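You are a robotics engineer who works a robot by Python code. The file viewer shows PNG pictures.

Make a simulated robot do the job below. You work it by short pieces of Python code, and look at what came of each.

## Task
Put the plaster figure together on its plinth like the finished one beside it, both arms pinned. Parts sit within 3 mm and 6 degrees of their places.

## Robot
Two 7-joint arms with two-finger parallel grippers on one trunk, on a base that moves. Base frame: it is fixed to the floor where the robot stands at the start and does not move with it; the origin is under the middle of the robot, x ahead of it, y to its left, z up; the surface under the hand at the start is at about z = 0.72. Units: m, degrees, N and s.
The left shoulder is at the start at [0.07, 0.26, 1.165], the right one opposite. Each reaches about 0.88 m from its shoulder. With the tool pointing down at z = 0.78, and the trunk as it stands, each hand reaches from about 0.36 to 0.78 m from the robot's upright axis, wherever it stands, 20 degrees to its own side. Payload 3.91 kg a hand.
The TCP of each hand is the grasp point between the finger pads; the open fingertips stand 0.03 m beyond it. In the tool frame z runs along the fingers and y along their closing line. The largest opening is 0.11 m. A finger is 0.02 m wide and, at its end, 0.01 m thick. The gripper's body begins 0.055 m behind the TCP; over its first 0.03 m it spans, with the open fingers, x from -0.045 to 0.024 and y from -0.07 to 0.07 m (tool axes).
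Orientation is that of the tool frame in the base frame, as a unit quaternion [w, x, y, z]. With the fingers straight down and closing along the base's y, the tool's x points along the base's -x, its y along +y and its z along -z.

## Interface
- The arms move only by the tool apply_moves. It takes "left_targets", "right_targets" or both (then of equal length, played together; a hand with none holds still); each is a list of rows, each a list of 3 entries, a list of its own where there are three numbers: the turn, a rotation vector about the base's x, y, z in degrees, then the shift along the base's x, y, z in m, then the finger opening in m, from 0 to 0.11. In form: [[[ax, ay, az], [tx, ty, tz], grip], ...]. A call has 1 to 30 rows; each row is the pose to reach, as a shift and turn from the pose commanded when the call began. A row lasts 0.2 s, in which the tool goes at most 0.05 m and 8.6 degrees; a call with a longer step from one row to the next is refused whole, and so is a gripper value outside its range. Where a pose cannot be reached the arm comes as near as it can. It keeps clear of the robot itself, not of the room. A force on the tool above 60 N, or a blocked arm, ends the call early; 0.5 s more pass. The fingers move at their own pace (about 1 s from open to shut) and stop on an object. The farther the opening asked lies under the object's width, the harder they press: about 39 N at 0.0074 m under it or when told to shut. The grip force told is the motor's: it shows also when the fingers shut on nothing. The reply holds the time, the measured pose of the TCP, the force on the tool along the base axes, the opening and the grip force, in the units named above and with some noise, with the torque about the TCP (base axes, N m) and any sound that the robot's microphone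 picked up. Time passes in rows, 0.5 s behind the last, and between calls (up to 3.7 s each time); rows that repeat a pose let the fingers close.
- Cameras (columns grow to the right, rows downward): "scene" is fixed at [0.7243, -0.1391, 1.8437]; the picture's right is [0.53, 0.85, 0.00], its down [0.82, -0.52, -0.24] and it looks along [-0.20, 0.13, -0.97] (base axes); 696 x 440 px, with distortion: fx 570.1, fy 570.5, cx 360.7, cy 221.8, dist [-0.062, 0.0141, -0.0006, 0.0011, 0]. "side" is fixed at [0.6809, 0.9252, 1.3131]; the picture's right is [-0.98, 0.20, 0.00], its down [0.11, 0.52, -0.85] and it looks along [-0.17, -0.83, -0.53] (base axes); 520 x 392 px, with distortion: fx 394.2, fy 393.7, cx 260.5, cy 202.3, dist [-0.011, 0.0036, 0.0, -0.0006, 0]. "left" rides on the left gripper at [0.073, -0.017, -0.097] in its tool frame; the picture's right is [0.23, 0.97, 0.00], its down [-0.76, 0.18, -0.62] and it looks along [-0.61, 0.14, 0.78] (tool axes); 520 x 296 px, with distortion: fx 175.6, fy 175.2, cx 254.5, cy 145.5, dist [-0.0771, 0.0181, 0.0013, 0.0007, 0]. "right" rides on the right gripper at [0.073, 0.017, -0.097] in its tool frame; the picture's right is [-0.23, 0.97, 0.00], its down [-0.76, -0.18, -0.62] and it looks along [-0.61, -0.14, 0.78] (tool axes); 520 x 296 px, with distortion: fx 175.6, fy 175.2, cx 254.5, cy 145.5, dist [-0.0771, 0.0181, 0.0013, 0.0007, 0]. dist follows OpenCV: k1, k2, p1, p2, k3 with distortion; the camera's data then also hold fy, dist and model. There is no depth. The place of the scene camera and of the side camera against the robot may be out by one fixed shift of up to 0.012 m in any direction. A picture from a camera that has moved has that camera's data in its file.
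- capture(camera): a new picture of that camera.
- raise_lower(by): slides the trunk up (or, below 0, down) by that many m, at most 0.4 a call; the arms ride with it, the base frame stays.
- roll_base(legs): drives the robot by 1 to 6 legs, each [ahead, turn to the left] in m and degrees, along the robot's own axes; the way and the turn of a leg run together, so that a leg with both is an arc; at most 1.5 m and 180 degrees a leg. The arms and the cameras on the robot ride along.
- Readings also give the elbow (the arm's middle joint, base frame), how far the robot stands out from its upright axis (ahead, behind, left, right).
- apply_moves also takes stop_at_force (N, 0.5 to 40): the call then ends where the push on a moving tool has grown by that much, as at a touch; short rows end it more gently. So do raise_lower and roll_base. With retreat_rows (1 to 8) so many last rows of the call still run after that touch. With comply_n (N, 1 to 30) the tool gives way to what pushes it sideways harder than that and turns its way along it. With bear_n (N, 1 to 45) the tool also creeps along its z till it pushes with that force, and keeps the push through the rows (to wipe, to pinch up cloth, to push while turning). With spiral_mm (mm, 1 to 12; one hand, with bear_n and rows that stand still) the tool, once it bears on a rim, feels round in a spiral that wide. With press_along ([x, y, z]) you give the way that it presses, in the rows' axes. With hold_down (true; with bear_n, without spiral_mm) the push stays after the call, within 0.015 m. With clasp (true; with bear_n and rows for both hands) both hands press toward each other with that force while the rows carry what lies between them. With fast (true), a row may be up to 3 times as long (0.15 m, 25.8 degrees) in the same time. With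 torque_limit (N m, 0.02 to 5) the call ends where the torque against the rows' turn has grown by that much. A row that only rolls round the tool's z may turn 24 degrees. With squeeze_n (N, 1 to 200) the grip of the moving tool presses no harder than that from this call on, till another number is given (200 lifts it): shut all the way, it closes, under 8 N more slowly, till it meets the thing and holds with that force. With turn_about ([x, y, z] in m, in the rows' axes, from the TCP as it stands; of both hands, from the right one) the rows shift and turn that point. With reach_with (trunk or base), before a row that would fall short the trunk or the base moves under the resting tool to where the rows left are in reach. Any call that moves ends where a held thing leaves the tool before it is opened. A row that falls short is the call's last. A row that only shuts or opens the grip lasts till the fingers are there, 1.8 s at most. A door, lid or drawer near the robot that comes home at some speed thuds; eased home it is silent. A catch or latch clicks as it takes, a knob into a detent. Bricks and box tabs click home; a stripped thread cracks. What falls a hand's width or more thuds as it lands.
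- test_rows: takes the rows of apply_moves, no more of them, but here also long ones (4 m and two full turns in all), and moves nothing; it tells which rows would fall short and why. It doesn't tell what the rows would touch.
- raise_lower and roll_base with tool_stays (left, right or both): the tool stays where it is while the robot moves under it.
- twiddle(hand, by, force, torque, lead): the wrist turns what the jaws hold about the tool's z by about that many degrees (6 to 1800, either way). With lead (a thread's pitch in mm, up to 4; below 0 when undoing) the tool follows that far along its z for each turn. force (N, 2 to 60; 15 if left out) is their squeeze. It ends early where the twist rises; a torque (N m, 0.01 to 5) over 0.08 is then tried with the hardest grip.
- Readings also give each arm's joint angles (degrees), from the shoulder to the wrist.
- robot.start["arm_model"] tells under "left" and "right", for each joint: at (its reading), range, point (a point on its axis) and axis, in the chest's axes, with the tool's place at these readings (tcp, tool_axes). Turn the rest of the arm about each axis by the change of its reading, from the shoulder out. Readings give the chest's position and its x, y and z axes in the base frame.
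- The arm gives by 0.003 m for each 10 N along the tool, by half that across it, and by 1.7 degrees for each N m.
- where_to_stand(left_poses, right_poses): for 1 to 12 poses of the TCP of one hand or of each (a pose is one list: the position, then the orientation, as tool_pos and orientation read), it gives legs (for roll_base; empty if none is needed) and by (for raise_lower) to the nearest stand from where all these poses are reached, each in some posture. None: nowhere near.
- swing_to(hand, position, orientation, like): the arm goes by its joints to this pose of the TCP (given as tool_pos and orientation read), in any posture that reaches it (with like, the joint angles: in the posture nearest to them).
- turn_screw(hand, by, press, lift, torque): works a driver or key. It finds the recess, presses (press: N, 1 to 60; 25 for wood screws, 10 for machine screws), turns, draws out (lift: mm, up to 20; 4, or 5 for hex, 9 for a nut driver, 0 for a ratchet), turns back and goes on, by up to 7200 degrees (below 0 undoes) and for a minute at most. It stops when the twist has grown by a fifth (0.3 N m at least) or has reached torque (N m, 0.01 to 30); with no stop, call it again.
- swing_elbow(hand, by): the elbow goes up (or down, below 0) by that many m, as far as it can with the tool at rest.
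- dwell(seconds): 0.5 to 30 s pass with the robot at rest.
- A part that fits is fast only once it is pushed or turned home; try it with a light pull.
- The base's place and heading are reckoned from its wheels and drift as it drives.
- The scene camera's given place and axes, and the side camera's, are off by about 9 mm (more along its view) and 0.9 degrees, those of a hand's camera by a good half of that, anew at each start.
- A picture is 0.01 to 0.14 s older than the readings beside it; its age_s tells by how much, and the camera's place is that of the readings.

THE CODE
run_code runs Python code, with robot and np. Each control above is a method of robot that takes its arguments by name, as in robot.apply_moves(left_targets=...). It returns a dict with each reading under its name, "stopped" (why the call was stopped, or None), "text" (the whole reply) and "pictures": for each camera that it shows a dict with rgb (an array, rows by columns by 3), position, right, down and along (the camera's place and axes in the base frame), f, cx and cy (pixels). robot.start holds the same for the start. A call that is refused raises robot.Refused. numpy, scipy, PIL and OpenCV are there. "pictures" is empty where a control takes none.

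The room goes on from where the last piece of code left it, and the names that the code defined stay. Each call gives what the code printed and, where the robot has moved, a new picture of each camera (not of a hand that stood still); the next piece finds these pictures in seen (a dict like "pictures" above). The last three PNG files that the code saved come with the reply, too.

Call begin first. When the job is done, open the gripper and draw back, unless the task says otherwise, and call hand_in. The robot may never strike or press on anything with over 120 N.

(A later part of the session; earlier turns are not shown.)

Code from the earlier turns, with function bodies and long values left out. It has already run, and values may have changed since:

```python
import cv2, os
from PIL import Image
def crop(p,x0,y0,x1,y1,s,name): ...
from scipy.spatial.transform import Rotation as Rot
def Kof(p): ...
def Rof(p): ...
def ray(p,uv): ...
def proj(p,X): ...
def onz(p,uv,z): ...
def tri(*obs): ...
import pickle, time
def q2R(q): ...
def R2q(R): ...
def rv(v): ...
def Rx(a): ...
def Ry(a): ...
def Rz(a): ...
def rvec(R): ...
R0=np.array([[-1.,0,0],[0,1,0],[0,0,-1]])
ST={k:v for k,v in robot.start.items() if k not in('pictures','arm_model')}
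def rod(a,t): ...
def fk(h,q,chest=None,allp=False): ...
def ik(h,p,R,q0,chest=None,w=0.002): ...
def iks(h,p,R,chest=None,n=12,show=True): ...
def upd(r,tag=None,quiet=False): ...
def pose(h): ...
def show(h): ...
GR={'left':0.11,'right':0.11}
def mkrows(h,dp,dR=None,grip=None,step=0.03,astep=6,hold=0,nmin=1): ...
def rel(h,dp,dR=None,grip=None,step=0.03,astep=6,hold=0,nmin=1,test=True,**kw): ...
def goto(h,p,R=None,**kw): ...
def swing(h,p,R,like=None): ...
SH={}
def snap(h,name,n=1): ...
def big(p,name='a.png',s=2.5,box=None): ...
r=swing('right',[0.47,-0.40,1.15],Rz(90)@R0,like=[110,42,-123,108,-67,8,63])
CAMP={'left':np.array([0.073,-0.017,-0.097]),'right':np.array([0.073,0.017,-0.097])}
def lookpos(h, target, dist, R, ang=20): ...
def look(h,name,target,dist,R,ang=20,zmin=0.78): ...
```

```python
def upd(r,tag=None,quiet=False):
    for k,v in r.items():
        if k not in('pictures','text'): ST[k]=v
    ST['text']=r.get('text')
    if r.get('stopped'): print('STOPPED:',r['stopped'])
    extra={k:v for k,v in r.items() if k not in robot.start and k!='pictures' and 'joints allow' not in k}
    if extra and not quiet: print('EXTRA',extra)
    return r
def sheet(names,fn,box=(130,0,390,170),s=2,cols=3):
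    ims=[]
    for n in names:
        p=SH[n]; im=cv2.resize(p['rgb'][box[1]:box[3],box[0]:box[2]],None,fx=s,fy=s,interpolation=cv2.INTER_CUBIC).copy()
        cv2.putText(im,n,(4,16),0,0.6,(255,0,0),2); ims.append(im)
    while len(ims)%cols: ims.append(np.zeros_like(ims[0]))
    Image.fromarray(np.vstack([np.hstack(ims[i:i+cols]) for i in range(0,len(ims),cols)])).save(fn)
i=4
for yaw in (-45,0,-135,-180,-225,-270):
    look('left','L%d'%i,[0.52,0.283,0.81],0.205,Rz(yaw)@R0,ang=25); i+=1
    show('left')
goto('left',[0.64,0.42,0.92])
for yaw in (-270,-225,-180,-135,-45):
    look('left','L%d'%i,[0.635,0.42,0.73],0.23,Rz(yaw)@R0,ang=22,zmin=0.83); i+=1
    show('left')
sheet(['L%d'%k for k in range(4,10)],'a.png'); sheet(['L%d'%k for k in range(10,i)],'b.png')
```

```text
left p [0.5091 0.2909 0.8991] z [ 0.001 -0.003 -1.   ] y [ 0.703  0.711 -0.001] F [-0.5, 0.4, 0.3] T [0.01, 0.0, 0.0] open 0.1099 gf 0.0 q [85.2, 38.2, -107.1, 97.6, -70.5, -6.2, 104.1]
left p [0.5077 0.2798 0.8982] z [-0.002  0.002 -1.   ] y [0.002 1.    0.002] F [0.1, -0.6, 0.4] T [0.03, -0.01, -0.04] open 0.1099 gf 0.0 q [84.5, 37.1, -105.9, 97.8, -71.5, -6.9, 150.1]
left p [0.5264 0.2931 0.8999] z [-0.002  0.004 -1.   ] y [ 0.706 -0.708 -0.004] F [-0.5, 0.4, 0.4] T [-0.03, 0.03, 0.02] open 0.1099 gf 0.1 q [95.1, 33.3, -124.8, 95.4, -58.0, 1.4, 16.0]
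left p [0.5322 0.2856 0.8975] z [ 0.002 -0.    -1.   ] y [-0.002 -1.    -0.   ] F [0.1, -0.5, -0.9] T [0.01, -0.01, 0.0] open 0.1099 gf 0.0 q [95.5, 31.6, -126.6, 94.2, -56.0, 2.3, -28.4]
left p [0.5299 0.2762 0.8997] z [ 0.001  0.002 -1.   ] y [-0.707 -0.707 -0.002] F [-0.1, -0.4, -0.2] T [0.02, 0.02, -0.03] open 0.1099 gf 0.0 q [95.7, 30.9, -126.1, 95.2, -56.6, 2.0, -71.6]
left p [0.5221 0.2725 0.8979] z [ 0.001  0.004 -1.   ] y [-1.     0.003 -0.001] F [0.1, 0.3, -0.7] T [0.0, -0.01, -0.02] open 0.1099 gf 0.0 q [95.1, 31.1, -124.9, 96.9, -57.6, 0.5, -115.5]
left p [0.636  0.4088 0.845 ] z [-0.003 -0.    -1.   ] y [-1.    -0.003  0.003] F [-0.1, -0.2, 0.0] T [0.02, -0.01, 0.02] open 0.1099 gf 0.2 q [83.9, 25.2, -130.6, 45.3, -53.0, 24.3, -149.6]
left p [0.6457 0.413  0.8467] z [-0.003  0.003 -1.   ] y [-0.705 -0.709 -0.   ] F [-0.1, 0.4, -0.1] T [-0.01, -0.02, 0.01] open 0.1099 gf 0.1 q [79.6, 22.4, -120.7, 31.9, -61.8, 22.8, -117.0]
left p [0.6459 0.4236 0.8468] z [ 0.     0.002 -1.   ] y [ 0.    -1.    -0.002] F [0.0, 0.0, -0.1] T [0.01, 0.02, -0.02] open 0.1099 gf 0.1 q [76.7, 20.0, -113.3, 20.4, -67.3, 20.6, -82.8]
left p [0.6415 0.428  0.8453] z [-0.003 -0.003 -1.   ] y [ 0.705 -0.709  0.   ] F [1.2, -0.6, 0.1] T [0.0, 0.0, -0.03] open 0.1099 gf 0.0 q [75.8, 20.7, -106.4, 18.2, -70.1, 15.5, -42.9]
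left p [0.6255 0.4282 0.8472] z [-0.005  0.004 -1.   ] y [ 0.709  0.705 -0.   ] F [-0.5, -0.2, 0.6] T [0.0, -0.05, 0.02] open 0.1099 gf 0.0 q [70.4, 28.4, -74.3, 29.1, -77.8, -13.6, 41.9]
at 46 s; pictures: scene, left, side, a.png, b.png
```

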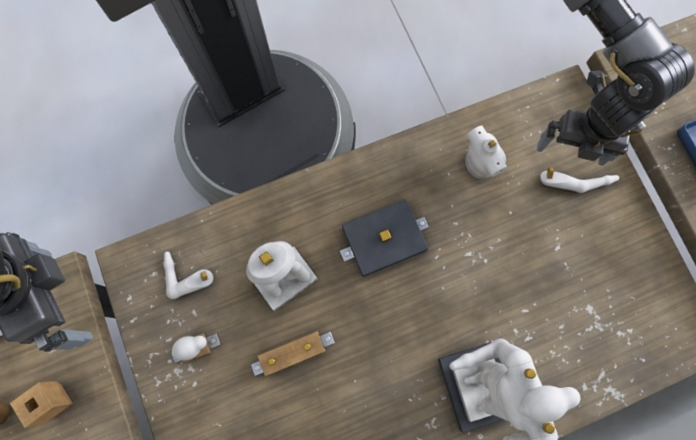

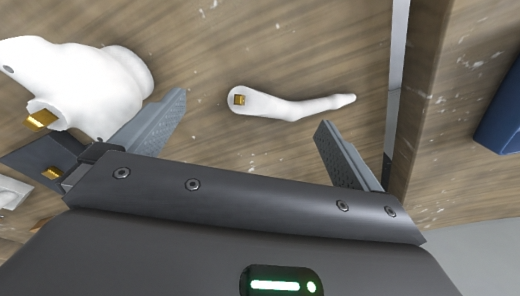

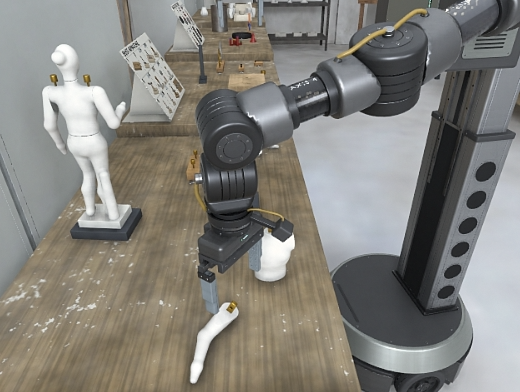

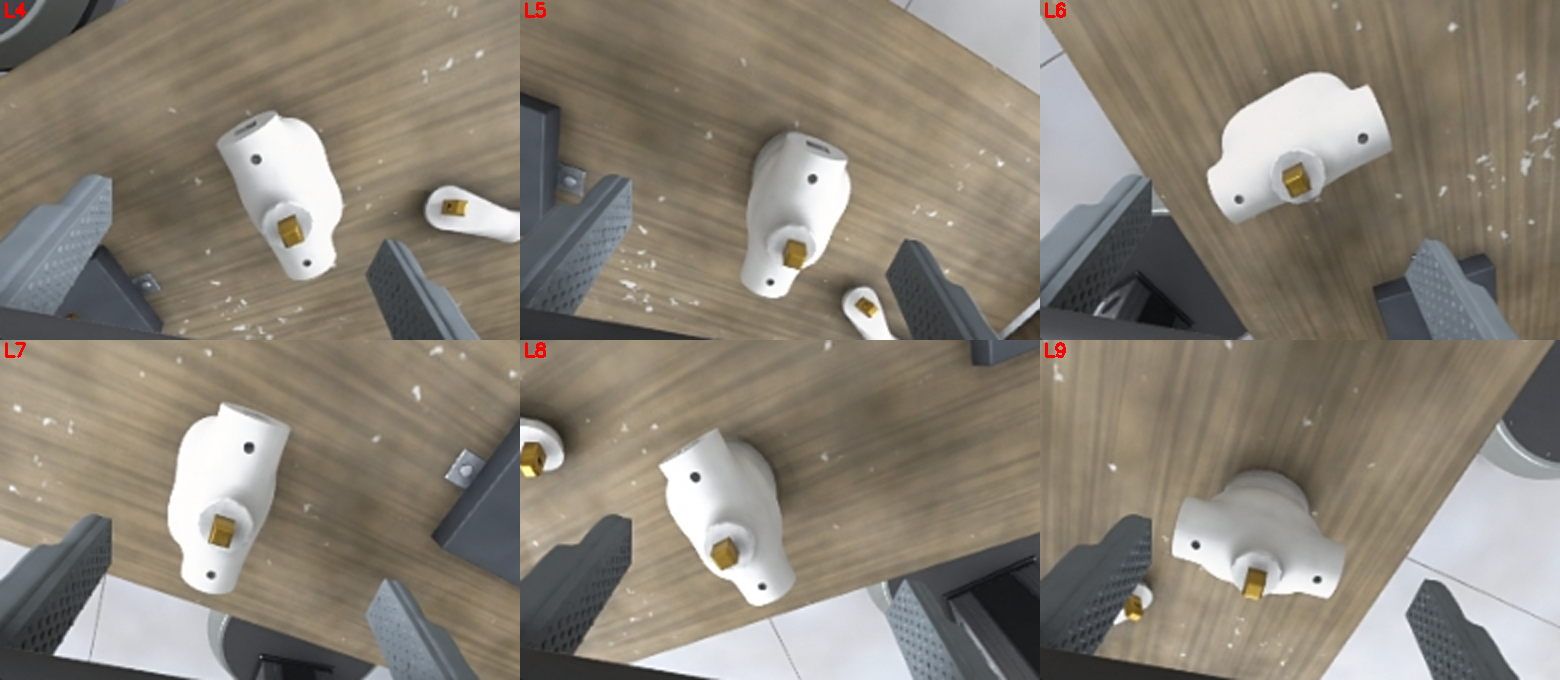

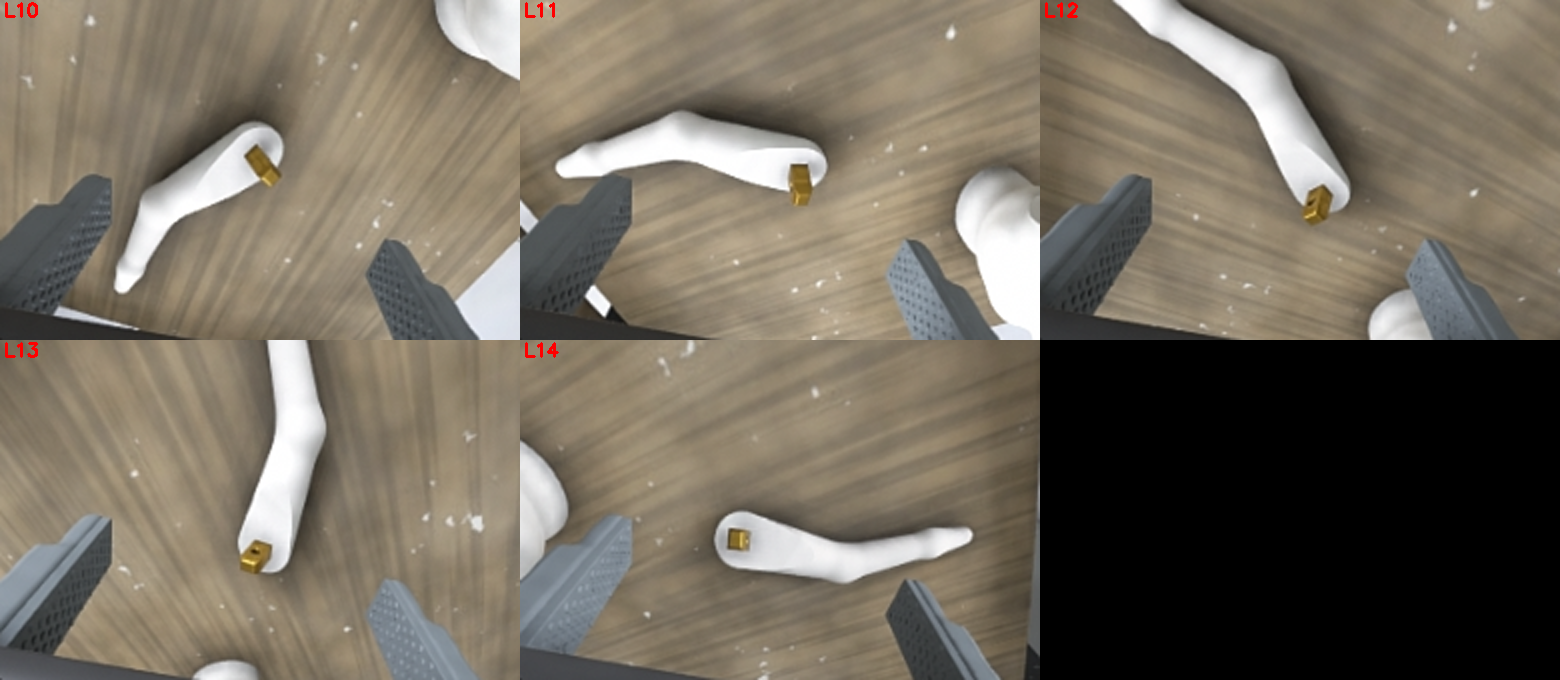

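```python
goto('left',[0.62,0.42,0.96],Rz(-90)@R0)
snap('left','L15',2)
goto('left',[0.54,0.10,0.96]); snap('left','L16',2)
i=17
for yaw in (-90,-45,-135,-180,-225,-270):
    look('left','L%d'%i,[0.55,0.035,0.745],0.20,Rz(yaw)@R0,ang=22,zmin=0.82); i+=1
    show('left')
goto('left',[0.54,0.06,0.96]); snap('left','L23',2)
goto('left',[0.54,0.10,0.98],Rz(-180)@R0); snap('left','L24',2)
goto('left',[0.52,0.30,1.02],Rz(-135)@R0); snap('left','L25',2)
sheet(['L%d'%k for k in range(17,23)],'a.png'); sheet(['L15','L16','L23','L24'],'b.png',box=(0,0,520,200),s=1.5,cols=2)
```

```text
left p [0.5508 0.0349 0.8346] z [-0.004  0.001 -1.   ] y [ 1.    -0.003 -0.004] F [-0.1, 0.5, 0.1] T [0.0, 0.04, 0.01] open 0.1099 gf 0.2 q [81.9, -3.2, -118.1, 64.0, -61.7, 4.4, 70.1]
left p [0.5498 0.0336 0.8334] z [ 0.  0. -1.] y [0.705 0.709 0.   ] F [-1.0, -0.3, -0.9] T [0.02, -0.03, -0.03] open 0.1099 gf 0.1 q [76.9, -1.4, -106.2, 61.1, -69.8, -4.0, 108.9]
left p [0.5501 0.0358 0.8347] z [ 0.004 -0.005 -1.   ] y [ 0.703 -0.711  0.006] F [0.3, -1.0, 0.4] T [0.0, 0.02, 0.01] open 0.1099 gf 0.1 q [85.9, -4.9, -127.8, 67.6, -53.1, 9.3, 31.8]
left p [0.5507 0.0347 0.8319] z [-0.004  0.002 -1.   ] y [ 0.004 -1.    -0.002] F [0.0, -0.3, 0.2] T [-0.02, 0.01, 0.02] open 0.1099 gf 0.0 q [85.6, -5.3, -127.7, 66.6, -53.7, 9.9, -13.2]
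left p [0.5488 0.0344 0.8349] z [ 0.003  0.001 -1.   ] y [-0.707 -0.707 -0.003] F [0.8, 0.7, -0.2] T [0.0, -0.01, 0.02] open 0.1099 gf 0.1 q [87.0, -5.4, -129.4, 68.3, -52.0, 10.4, -56.6]
left p [0.5501 0.0354 0.8335] z [ 0.  0. -1.] y [-1.     0.003  0.   ] F [0.0, 0.2, -0.6] T [0.01, -0.02, 0.06] open 0.1099 gf 0.1 q [86.8, -5.4, -129.1, 67.9, -52.3, 10.5, -102.1]
at 71 s; pictures: scene, left, side, a.png, b.png
```

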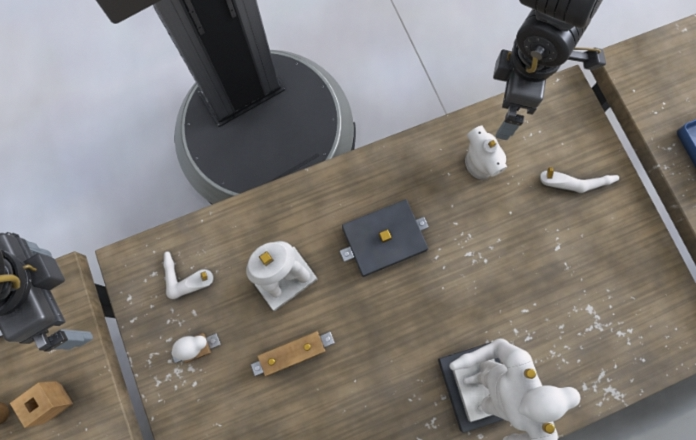

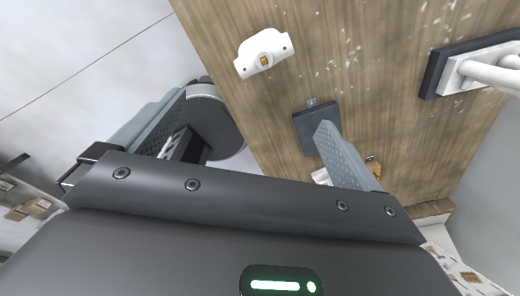

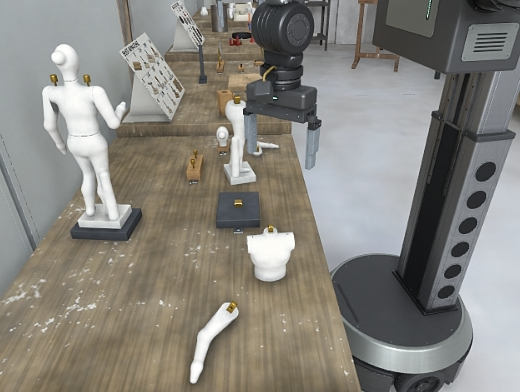

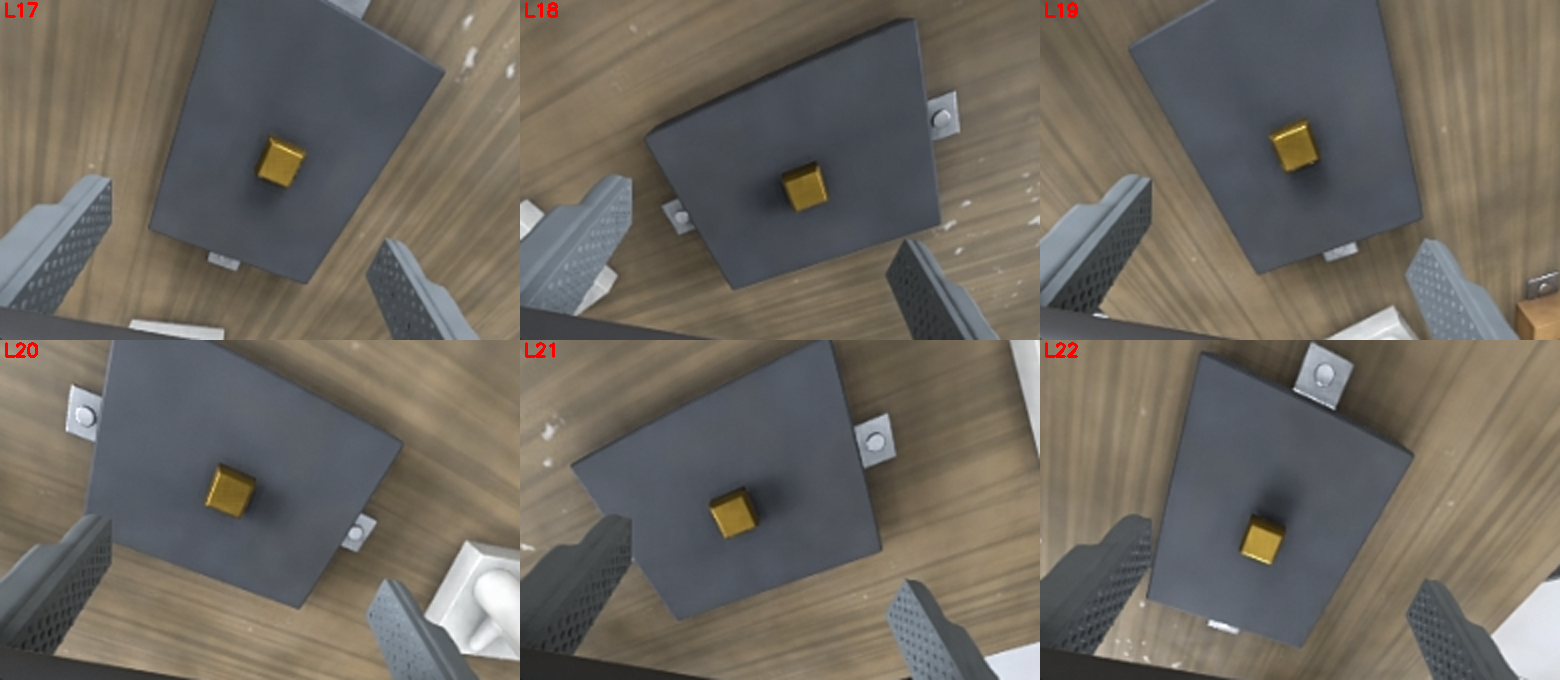

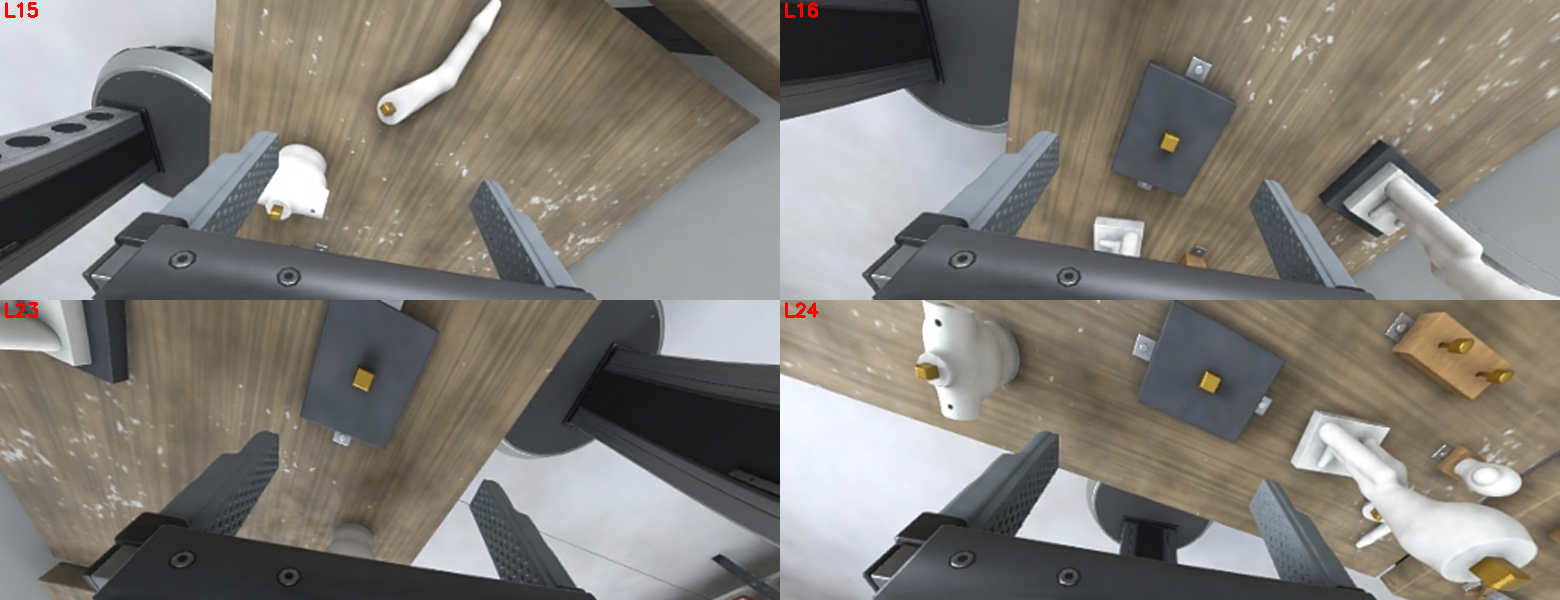

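```python
goto('right',[0.50,-0.30,1.10]); snap('right','R1',2)
i=2
for yaw in (90,45,135,180,225):
    look('right','R%d'%i,[0.514,-0.18,0.96],0.20,Rz(yaw)@R0,ang=24,zmin=1.04); i+=1
    show('right')
goto('right',[0.46,-0.38,1.07],Rz(135)@R0); snap('right','R7',2)
goto('right',[0.42,-0.37,0.92],Rz(90)@R0); snap('right','R8',2)
i=9
for yaw in (90,45,0,135):
    look('right','R%d'%i,[0.41,-0.335,0.73],0.21,Rz(yaw)@R0,ang=22,zmin=0.82); i+=1
    show('right')
goto('right',[0.44,-0.37,0.93])
sheet(['R%d'%k for k in range(1,7)],'a.png'); sheet(['R%d'%k for k in range(7,13)],'b.png')
```

```text
right p [ 0.5142 -0.1849  1.044 ] z [ 0.003 -0.006 -1.   ] y [-1.    -0.004 -0.003] F [-0.2, 0.4, -0.6] T [0.02, 0.02, 0.0] open 0.11 gf 0.1 q [113.2, 22.4, -120.2, 106.1, -64.5, 14.8, 81.3]
right p [ 0.5079 -0.1847  1.0472] z [ 0.003  0.003 -1.   ] y [-0.702  0.713  0.   ] F [0.7, 1.0, -0.4] T [0.03, 0.01, 0.02] open 0.11 gf 0.1 q [110.7, 24.0, -115.0, 107.0, -69.0, 13.3, 126.8]
right p [ 0.5182 -0.1841  1.0452] z [ 0.002 -0.005 -1.   ] y [-0.703 -0.711  0.002] F [0.2, -0.3, -0.4] T [-0.02, 0.03, 0.01] open 0.11 gf 0.1 q [115.4, 20.8, -124.5, 105.6, -60.3, 16.2, 36.6]
right p [ 0.5192 -0.1818  1.0453] z [-0.    -0.002 -1.   ] y [-0.002 -1.     0.002] F [-1.3, -0.8, 0.3] T [0.01, 0.01, 0.03] open 0.11 gf 0.0 q [116.1, 19.8, -126.3, 105.0, -58.2, 17.0, -7.8]
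right p [ 0.5209 -0.178   1.0451] z [-0.004 -0.002 -1.   ] y [ 0.707 -0.707 -0.002] F [0.8, -0.1, 0.0] T [-0.06, 0.04, -0.04] open 0.11 gf 0.1 q [116.6, 18.8, -126.9, 104.8, -57.5, 17.7, -52.3]
right p [ 0.4092 -0.3386  0.8286] z [-0.006  0.006 -1.   ] y [-1.    -0.003  0.006] F [-0.1, -0.1, 0.0] T [0.02, 0.01, 0.02] open 0.11 gf 0.1 q [85.1, 47.2, -124.8, 111.9, -54.6, -16.2, 60.3]
right p [ 0.4084 -0.338   0.8247] z [ 0.002  0.001 -1.   ] y [-0.706  0.708 -0.001] F [0.1, 0.7, -0.3] T [-0.04, -0.02, -0.02] open 0.11 gf 0.0 q [81.3, 48.1, -119.6, 111.6, -57.7, -18.1, 104.9]
right p [ 0.4065 -0.3334  0.8298] z [-0.004 -0.004 -1.   ] y [ 0.004  1.    -0.004] F [-0.2, -0.6, 0.2] T [0.01, 0.02, -0.01] open 0.11 gf 0.1 q [80.0, 48.4, -115.7, 112.7, -61.7, -18.4, 151.5]
right p [ 0.411  -0.3378  0.8262] z [ 0.001  0.002 -1.   ] y [-0.703 -0.711 -0.002] F [0.0, -0.5, 0.0] T [-0.01, -0.04, -0.02] open 0.11 gf 0.1 q [84.9, 46.9, -124.3, 111.8, -55.0, -16.5, 15.3]
at 102 s; pictures: scene, right, side, a.png, b.png
```

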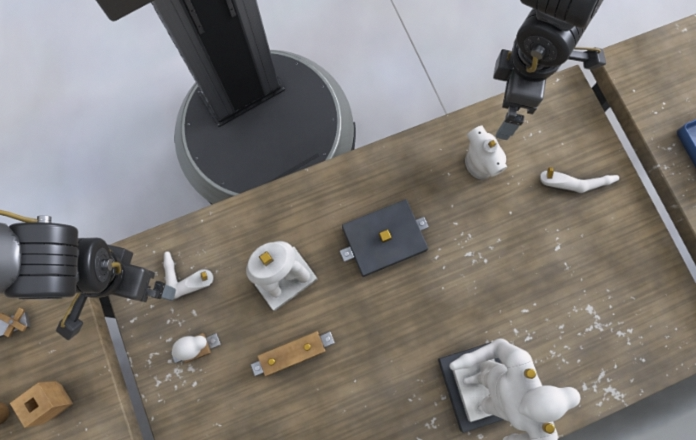

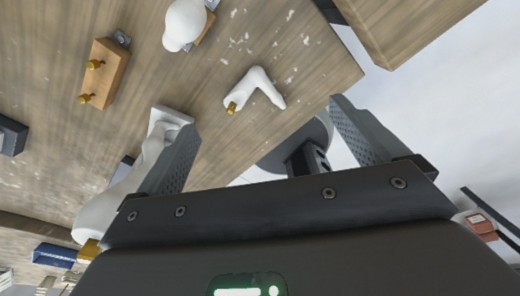

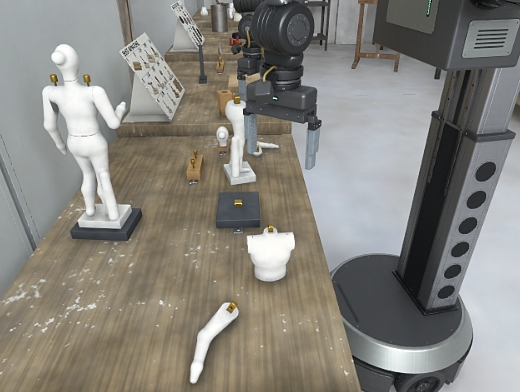

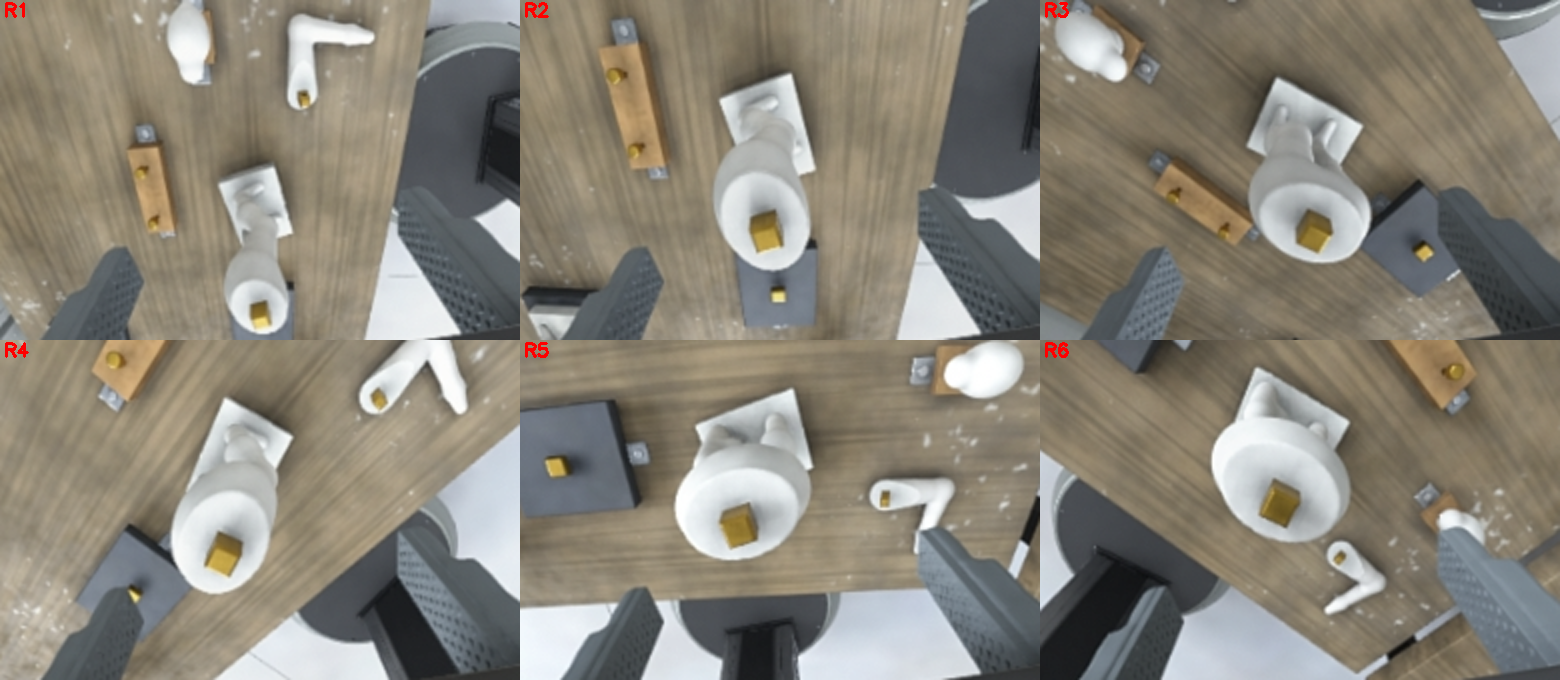

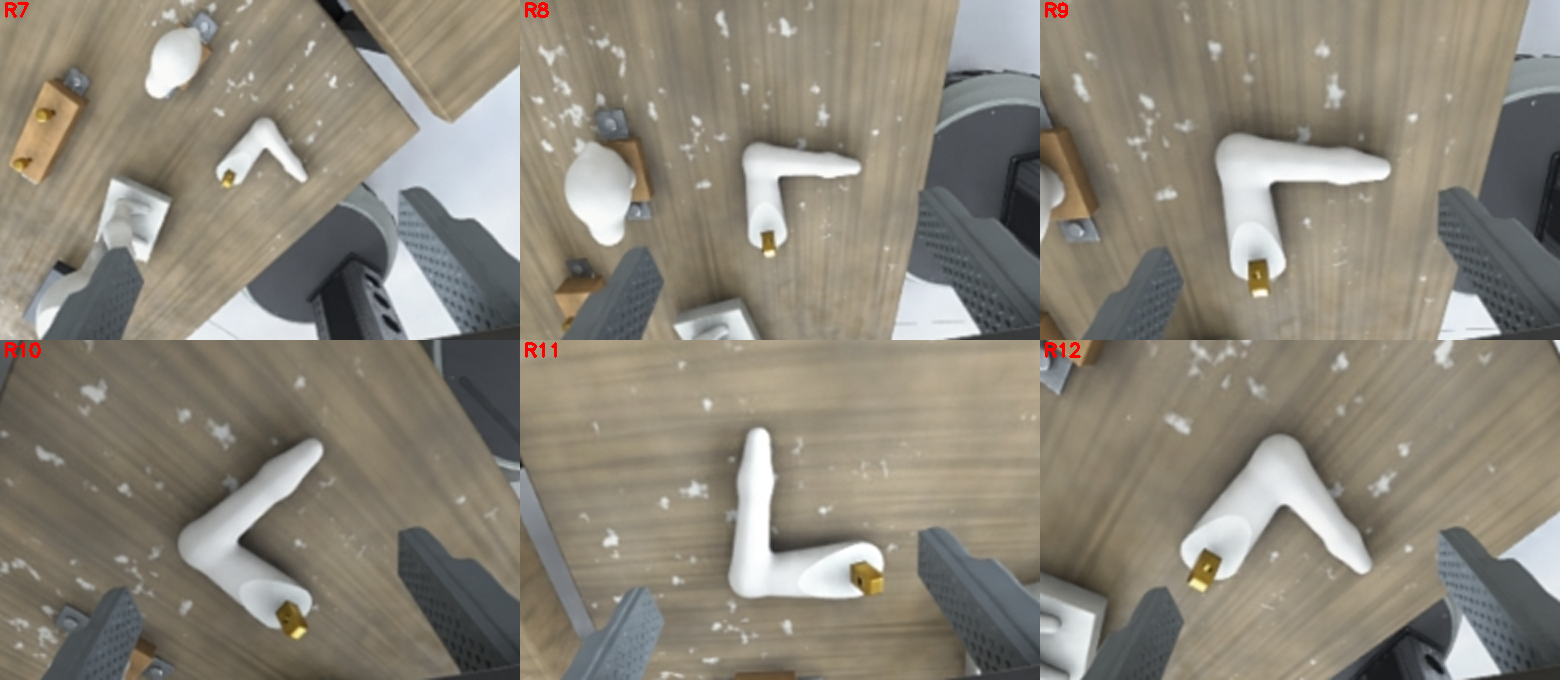

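```python
i=13
for yaw in (135,180,90,45):
    look('right','R%d'%i,[0.555,-0.40,0.78],0.205,Rz(yaw)@R0,ang=22,zmin=0.86); i+=1
    show('right')
goto('right',[0.58,-0.38,0.92],Rz(90)@R0)
for yaw in (90,135,180):
    look('right','R%d'%i,[0.655,-0.27,0.75],0.22,Rz(yaw)@R0,ang=25,zmin=0.84); i+=1
    show('right')
goto('right',[0.58,-0.38,0.95],Rz(135)@R0); snap('right','R20',2)
sheet(['R%d'%k for k in range(13,17)]+['R20'],'a.png'); sheet(['R%d'%k for k in range(17,20)],'b.png')
```

```text
right p [ 0.5564 -0.4021  0.873 ] z [ 0.001  0.002 -1.   ] y [-0.704 -0.71  -0.002] F [-0.1, 0.7, 0.1] T [-0.02, -0.01, 0.0] open 0.11 gf 0.1 q [88.9, 41.2, -120.7, 78.4, -58.9, 5.3, -6.4]
right p [ 0.5574 -0.401   0.8715] z [-0.002 -0.006 -1.   ] y [-0.002 -1.     0.006] F [-0.5, 0.3, -0.4] T [0.0, 0.01, 0.0] open 0.11 gf 0.0 q [90.6, 39.9, -125.3, 79.0, -55.9, 6.6, -48.9]
right p [ 0.5563 -0.4012  0.8727] z [ 0.001 -0.004 -1.   ] y [-1.     0.008 -0.001] F [0.3, 0.4, 0.1] T [0.01, -0.02, 0.01] open 0.11 gf 0.0 q [82.0, 43.3, -106.6, 77.0, -67.1, -1.1, 34.8]
right p [ 0.5518 -0.4009  0.8733] z [ 0.004 -0.    -1.   ] y [-0.712  0.702 -0.003] F [-0.6, -0.2, 0.3] T [0.03, 0.0, 0.02] open 0.11 gf 0.2 q [78.8, 44.5, -99.6, 77.3, -71.0, -4.2, 77.5]
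right p [ 0.65   -0.2871  0.8525] z [-0.003  0.    -1.   ] y [-1.     0.     0.003] F [-0.6, -0.5, 0.3] T [0.01, 0.02, -0.02] open 0.11 gf 0.0 q [79.0, 15.2, -110.5, 38.8, -66.8, 10.9, 27.8]
right p [ 0.6648 -0.2863  0.8506] z [-0.004  0.002 -1.   ] y [-0.709 -0.705  0.002] F [-0.7, -0.6, 0.1] T [-0.01, -0.01, 0.0] open 0.11 gf 0.0 q [81.0, 10.0, -127.6, 33.6, -58.5, 26.1, -10.9]
right p [ 0.6739 -0.2732  0.8516] z [-0.002  0.002 -1.   ] y [ 0.002 -1.    -0.002] F [0.5, 0.4, -0.9] T [0.02, 0.0, -0.01] open 0.11 gf 0.1 q [82.1, 7.4, -136.1, 33.6, -52.6, 32.0, -49.4]
at 121 s; pictures: scene, right, side, a.png, b.png
```

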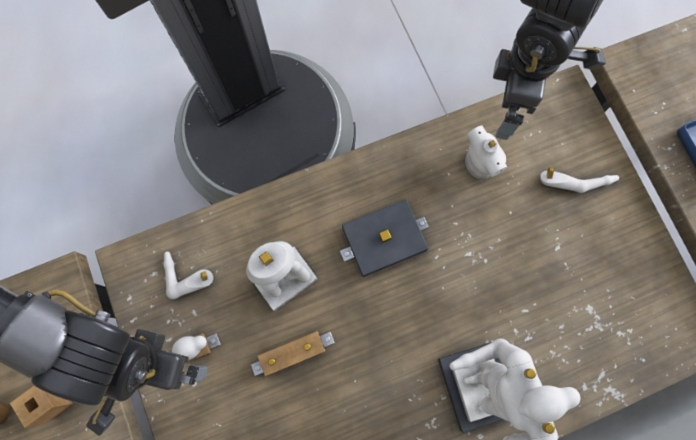

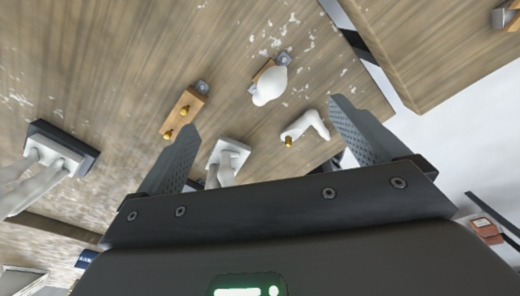

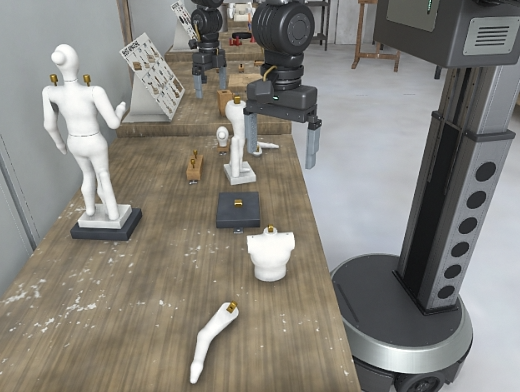

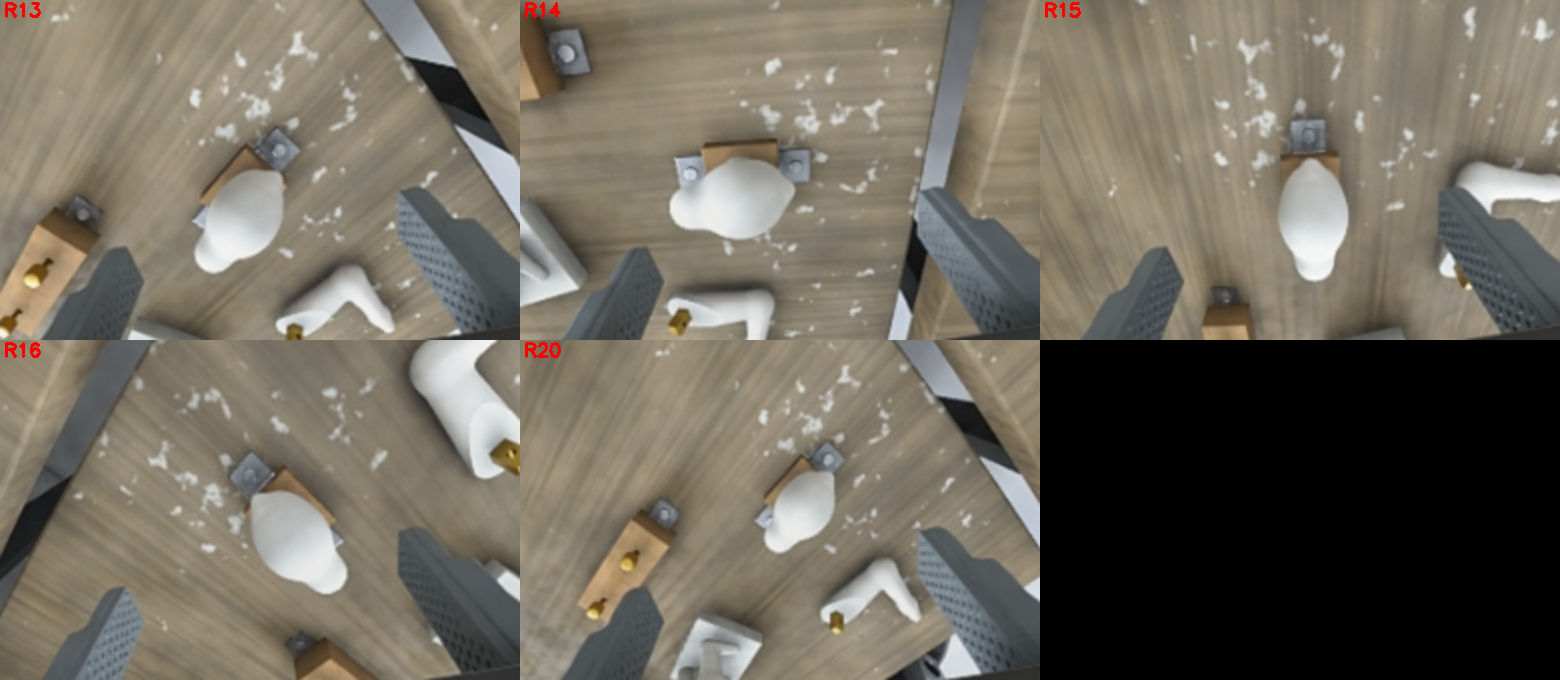

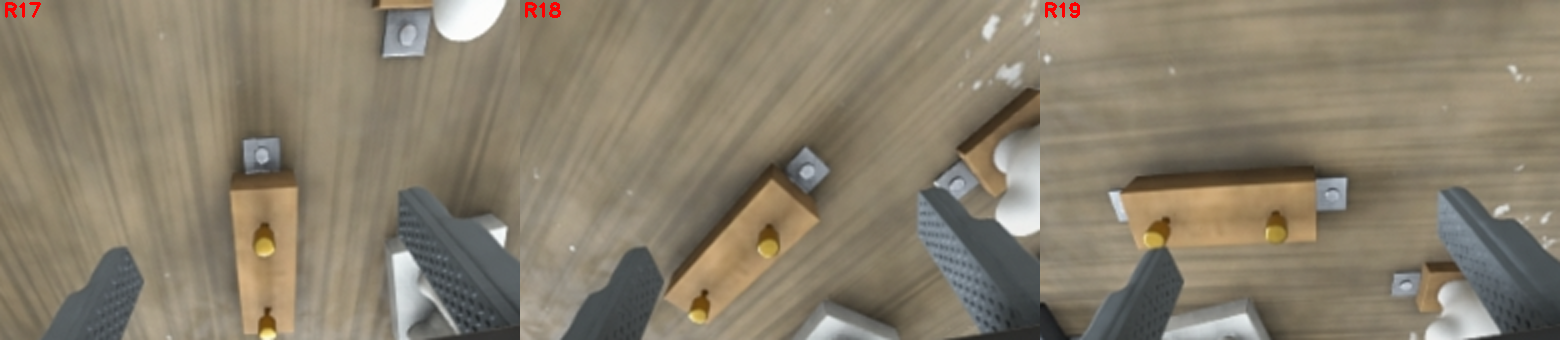

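```python
pickle.dump(SH,open('sh.pkl','wb'))
for h in GR:
    A=[];B=[]
    for n,p in SH.items():
        if p['cam']==h:
            tp,tR=p['tool']; A.append(tR.T@(p['position']-tp)); B.append(tR.T@Rof(p).T)
    A=np.array(A); Rm=Rot.from_matrix(B).mean()
    print(h,A.mean(0),A.std(0),np.degrees((Rot.from_matrix(B)*Rm.inv()).as_rotvec()).std(0)); print(Rm.as_matrix().T)
def woodmask(p):
    im=cv2.GaussianBlur(p['rgb'],(0,0),0.8).astype(float); r,g,b=im[...,0],im[...,1],im[...,2]
    s=(r-b)/(r+1); m=(s>0.10)&((r-g)/(r+1)<0.2)&(s<0.5)&(r>60)
    m=m.astype(np.uint8)
    n,lab,st,_=cv2.connectedComponentsWithStats(1-m)
    for i in range(1,n):
        if st[i,4]<130: m[lab==i]=1
    m=cv2.morphologyEx(m,cv2.MORPH_OPEN,np.ones((5,5),np.uint8))
    return cv2.erode(m,np.ones((5,5),np.uint8))
RES=0.001; X0,X1,Y0,Y1=0.30,1.05,-0.52,0.60
gx,gy=np.meshgrid(np.arange(X0,X1,RES),np.arange(Y0,Y1,RES),indexing='ij')
def fproj(p,X):
    c=(X-np.array(p['position']))@Rof(p).T
    z=np.maximum(c[...,2],1e-3); x=c[...,0]/z; y=c[...,1]/z; k1,k2,p1,p2,k3=p['dist']; r2=x*x+y*y
    d=1+k1*r2+k2*r2*r2
    u=(x*d+2*p1*x*y+p2*(r2+2*x*x))*p['f']+p['cx']; v=(y*d+p1*(r2+2*y*y)+2*p2*x*y)*p['fy']+p['cy']
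    bad=(c[...,2]<1e-3)|(r2>5)
    return np.stack([np.where(bad,-99,u),np.where(bad,-99,v)],-1)
def ortho(p,z):
    uv=fproj(p,np.stack([gx,gy,np.full_like(gx,z)],-1)).astype(np.float32)
    im=cv2.remap(p['rgb'],uv[...,0],uv[...,1],cv2.INTER_CUBIC)
    m=cv2.remap(woodmask(p),uv[...,0],uv[...,1],cv2.INTER_NEAREST)
    J=np.stack([np.gradient(uv,axis=0),np.gradient(uv,axis=1)],-1)
    a=(J**2).sum((-1,-2)); dt=np.abs(J[...,0,0]*J[...,1,1]-J[...,0,1]*J[...,1,0]); smin=np.sqrt(np.maximum(a/2-np.sqrt(np.maximum(a*a/4-dt*dt,0)),0))
    return im,m*(smin>(0.16 if p['cam']=='side' else 0.3))
o=[]
for n in ['S0','L16','R20']:
    im,m=ortho(SH[n],0.712); o.append((im*(0.4+0.6*m[...,None])).astype(np.uint8))
Image.fromarray(o[0]).save('a.png');Image.fromarray(o[1]).save('b.png');Image.fromarray(o[2]).save('c.png')
```

```text
left [ 0.0729 -0.0172 -0.0975] [0.0008 0.0008 0.0009] [0.0796 0.0896 0.0799]
[[ 0.2271  0.9739 -0.0004]
 [-0.7619  0.1774 -0.6229]
 [-0.6066  0.1418  0.7823]]
right [ 0.0739  0.0172 -0.0971] [0.001  0.0009 0.001 ] [0.0876 0.0937 0.0844]
[[-0.2272  0.9738  0.0004]
 [-0.7616 -0.1774 -0.6233]
 [-0.6069 -0.1419  0.782 ]]
at 121 s; pictures: a.png, b.png, c.png
```

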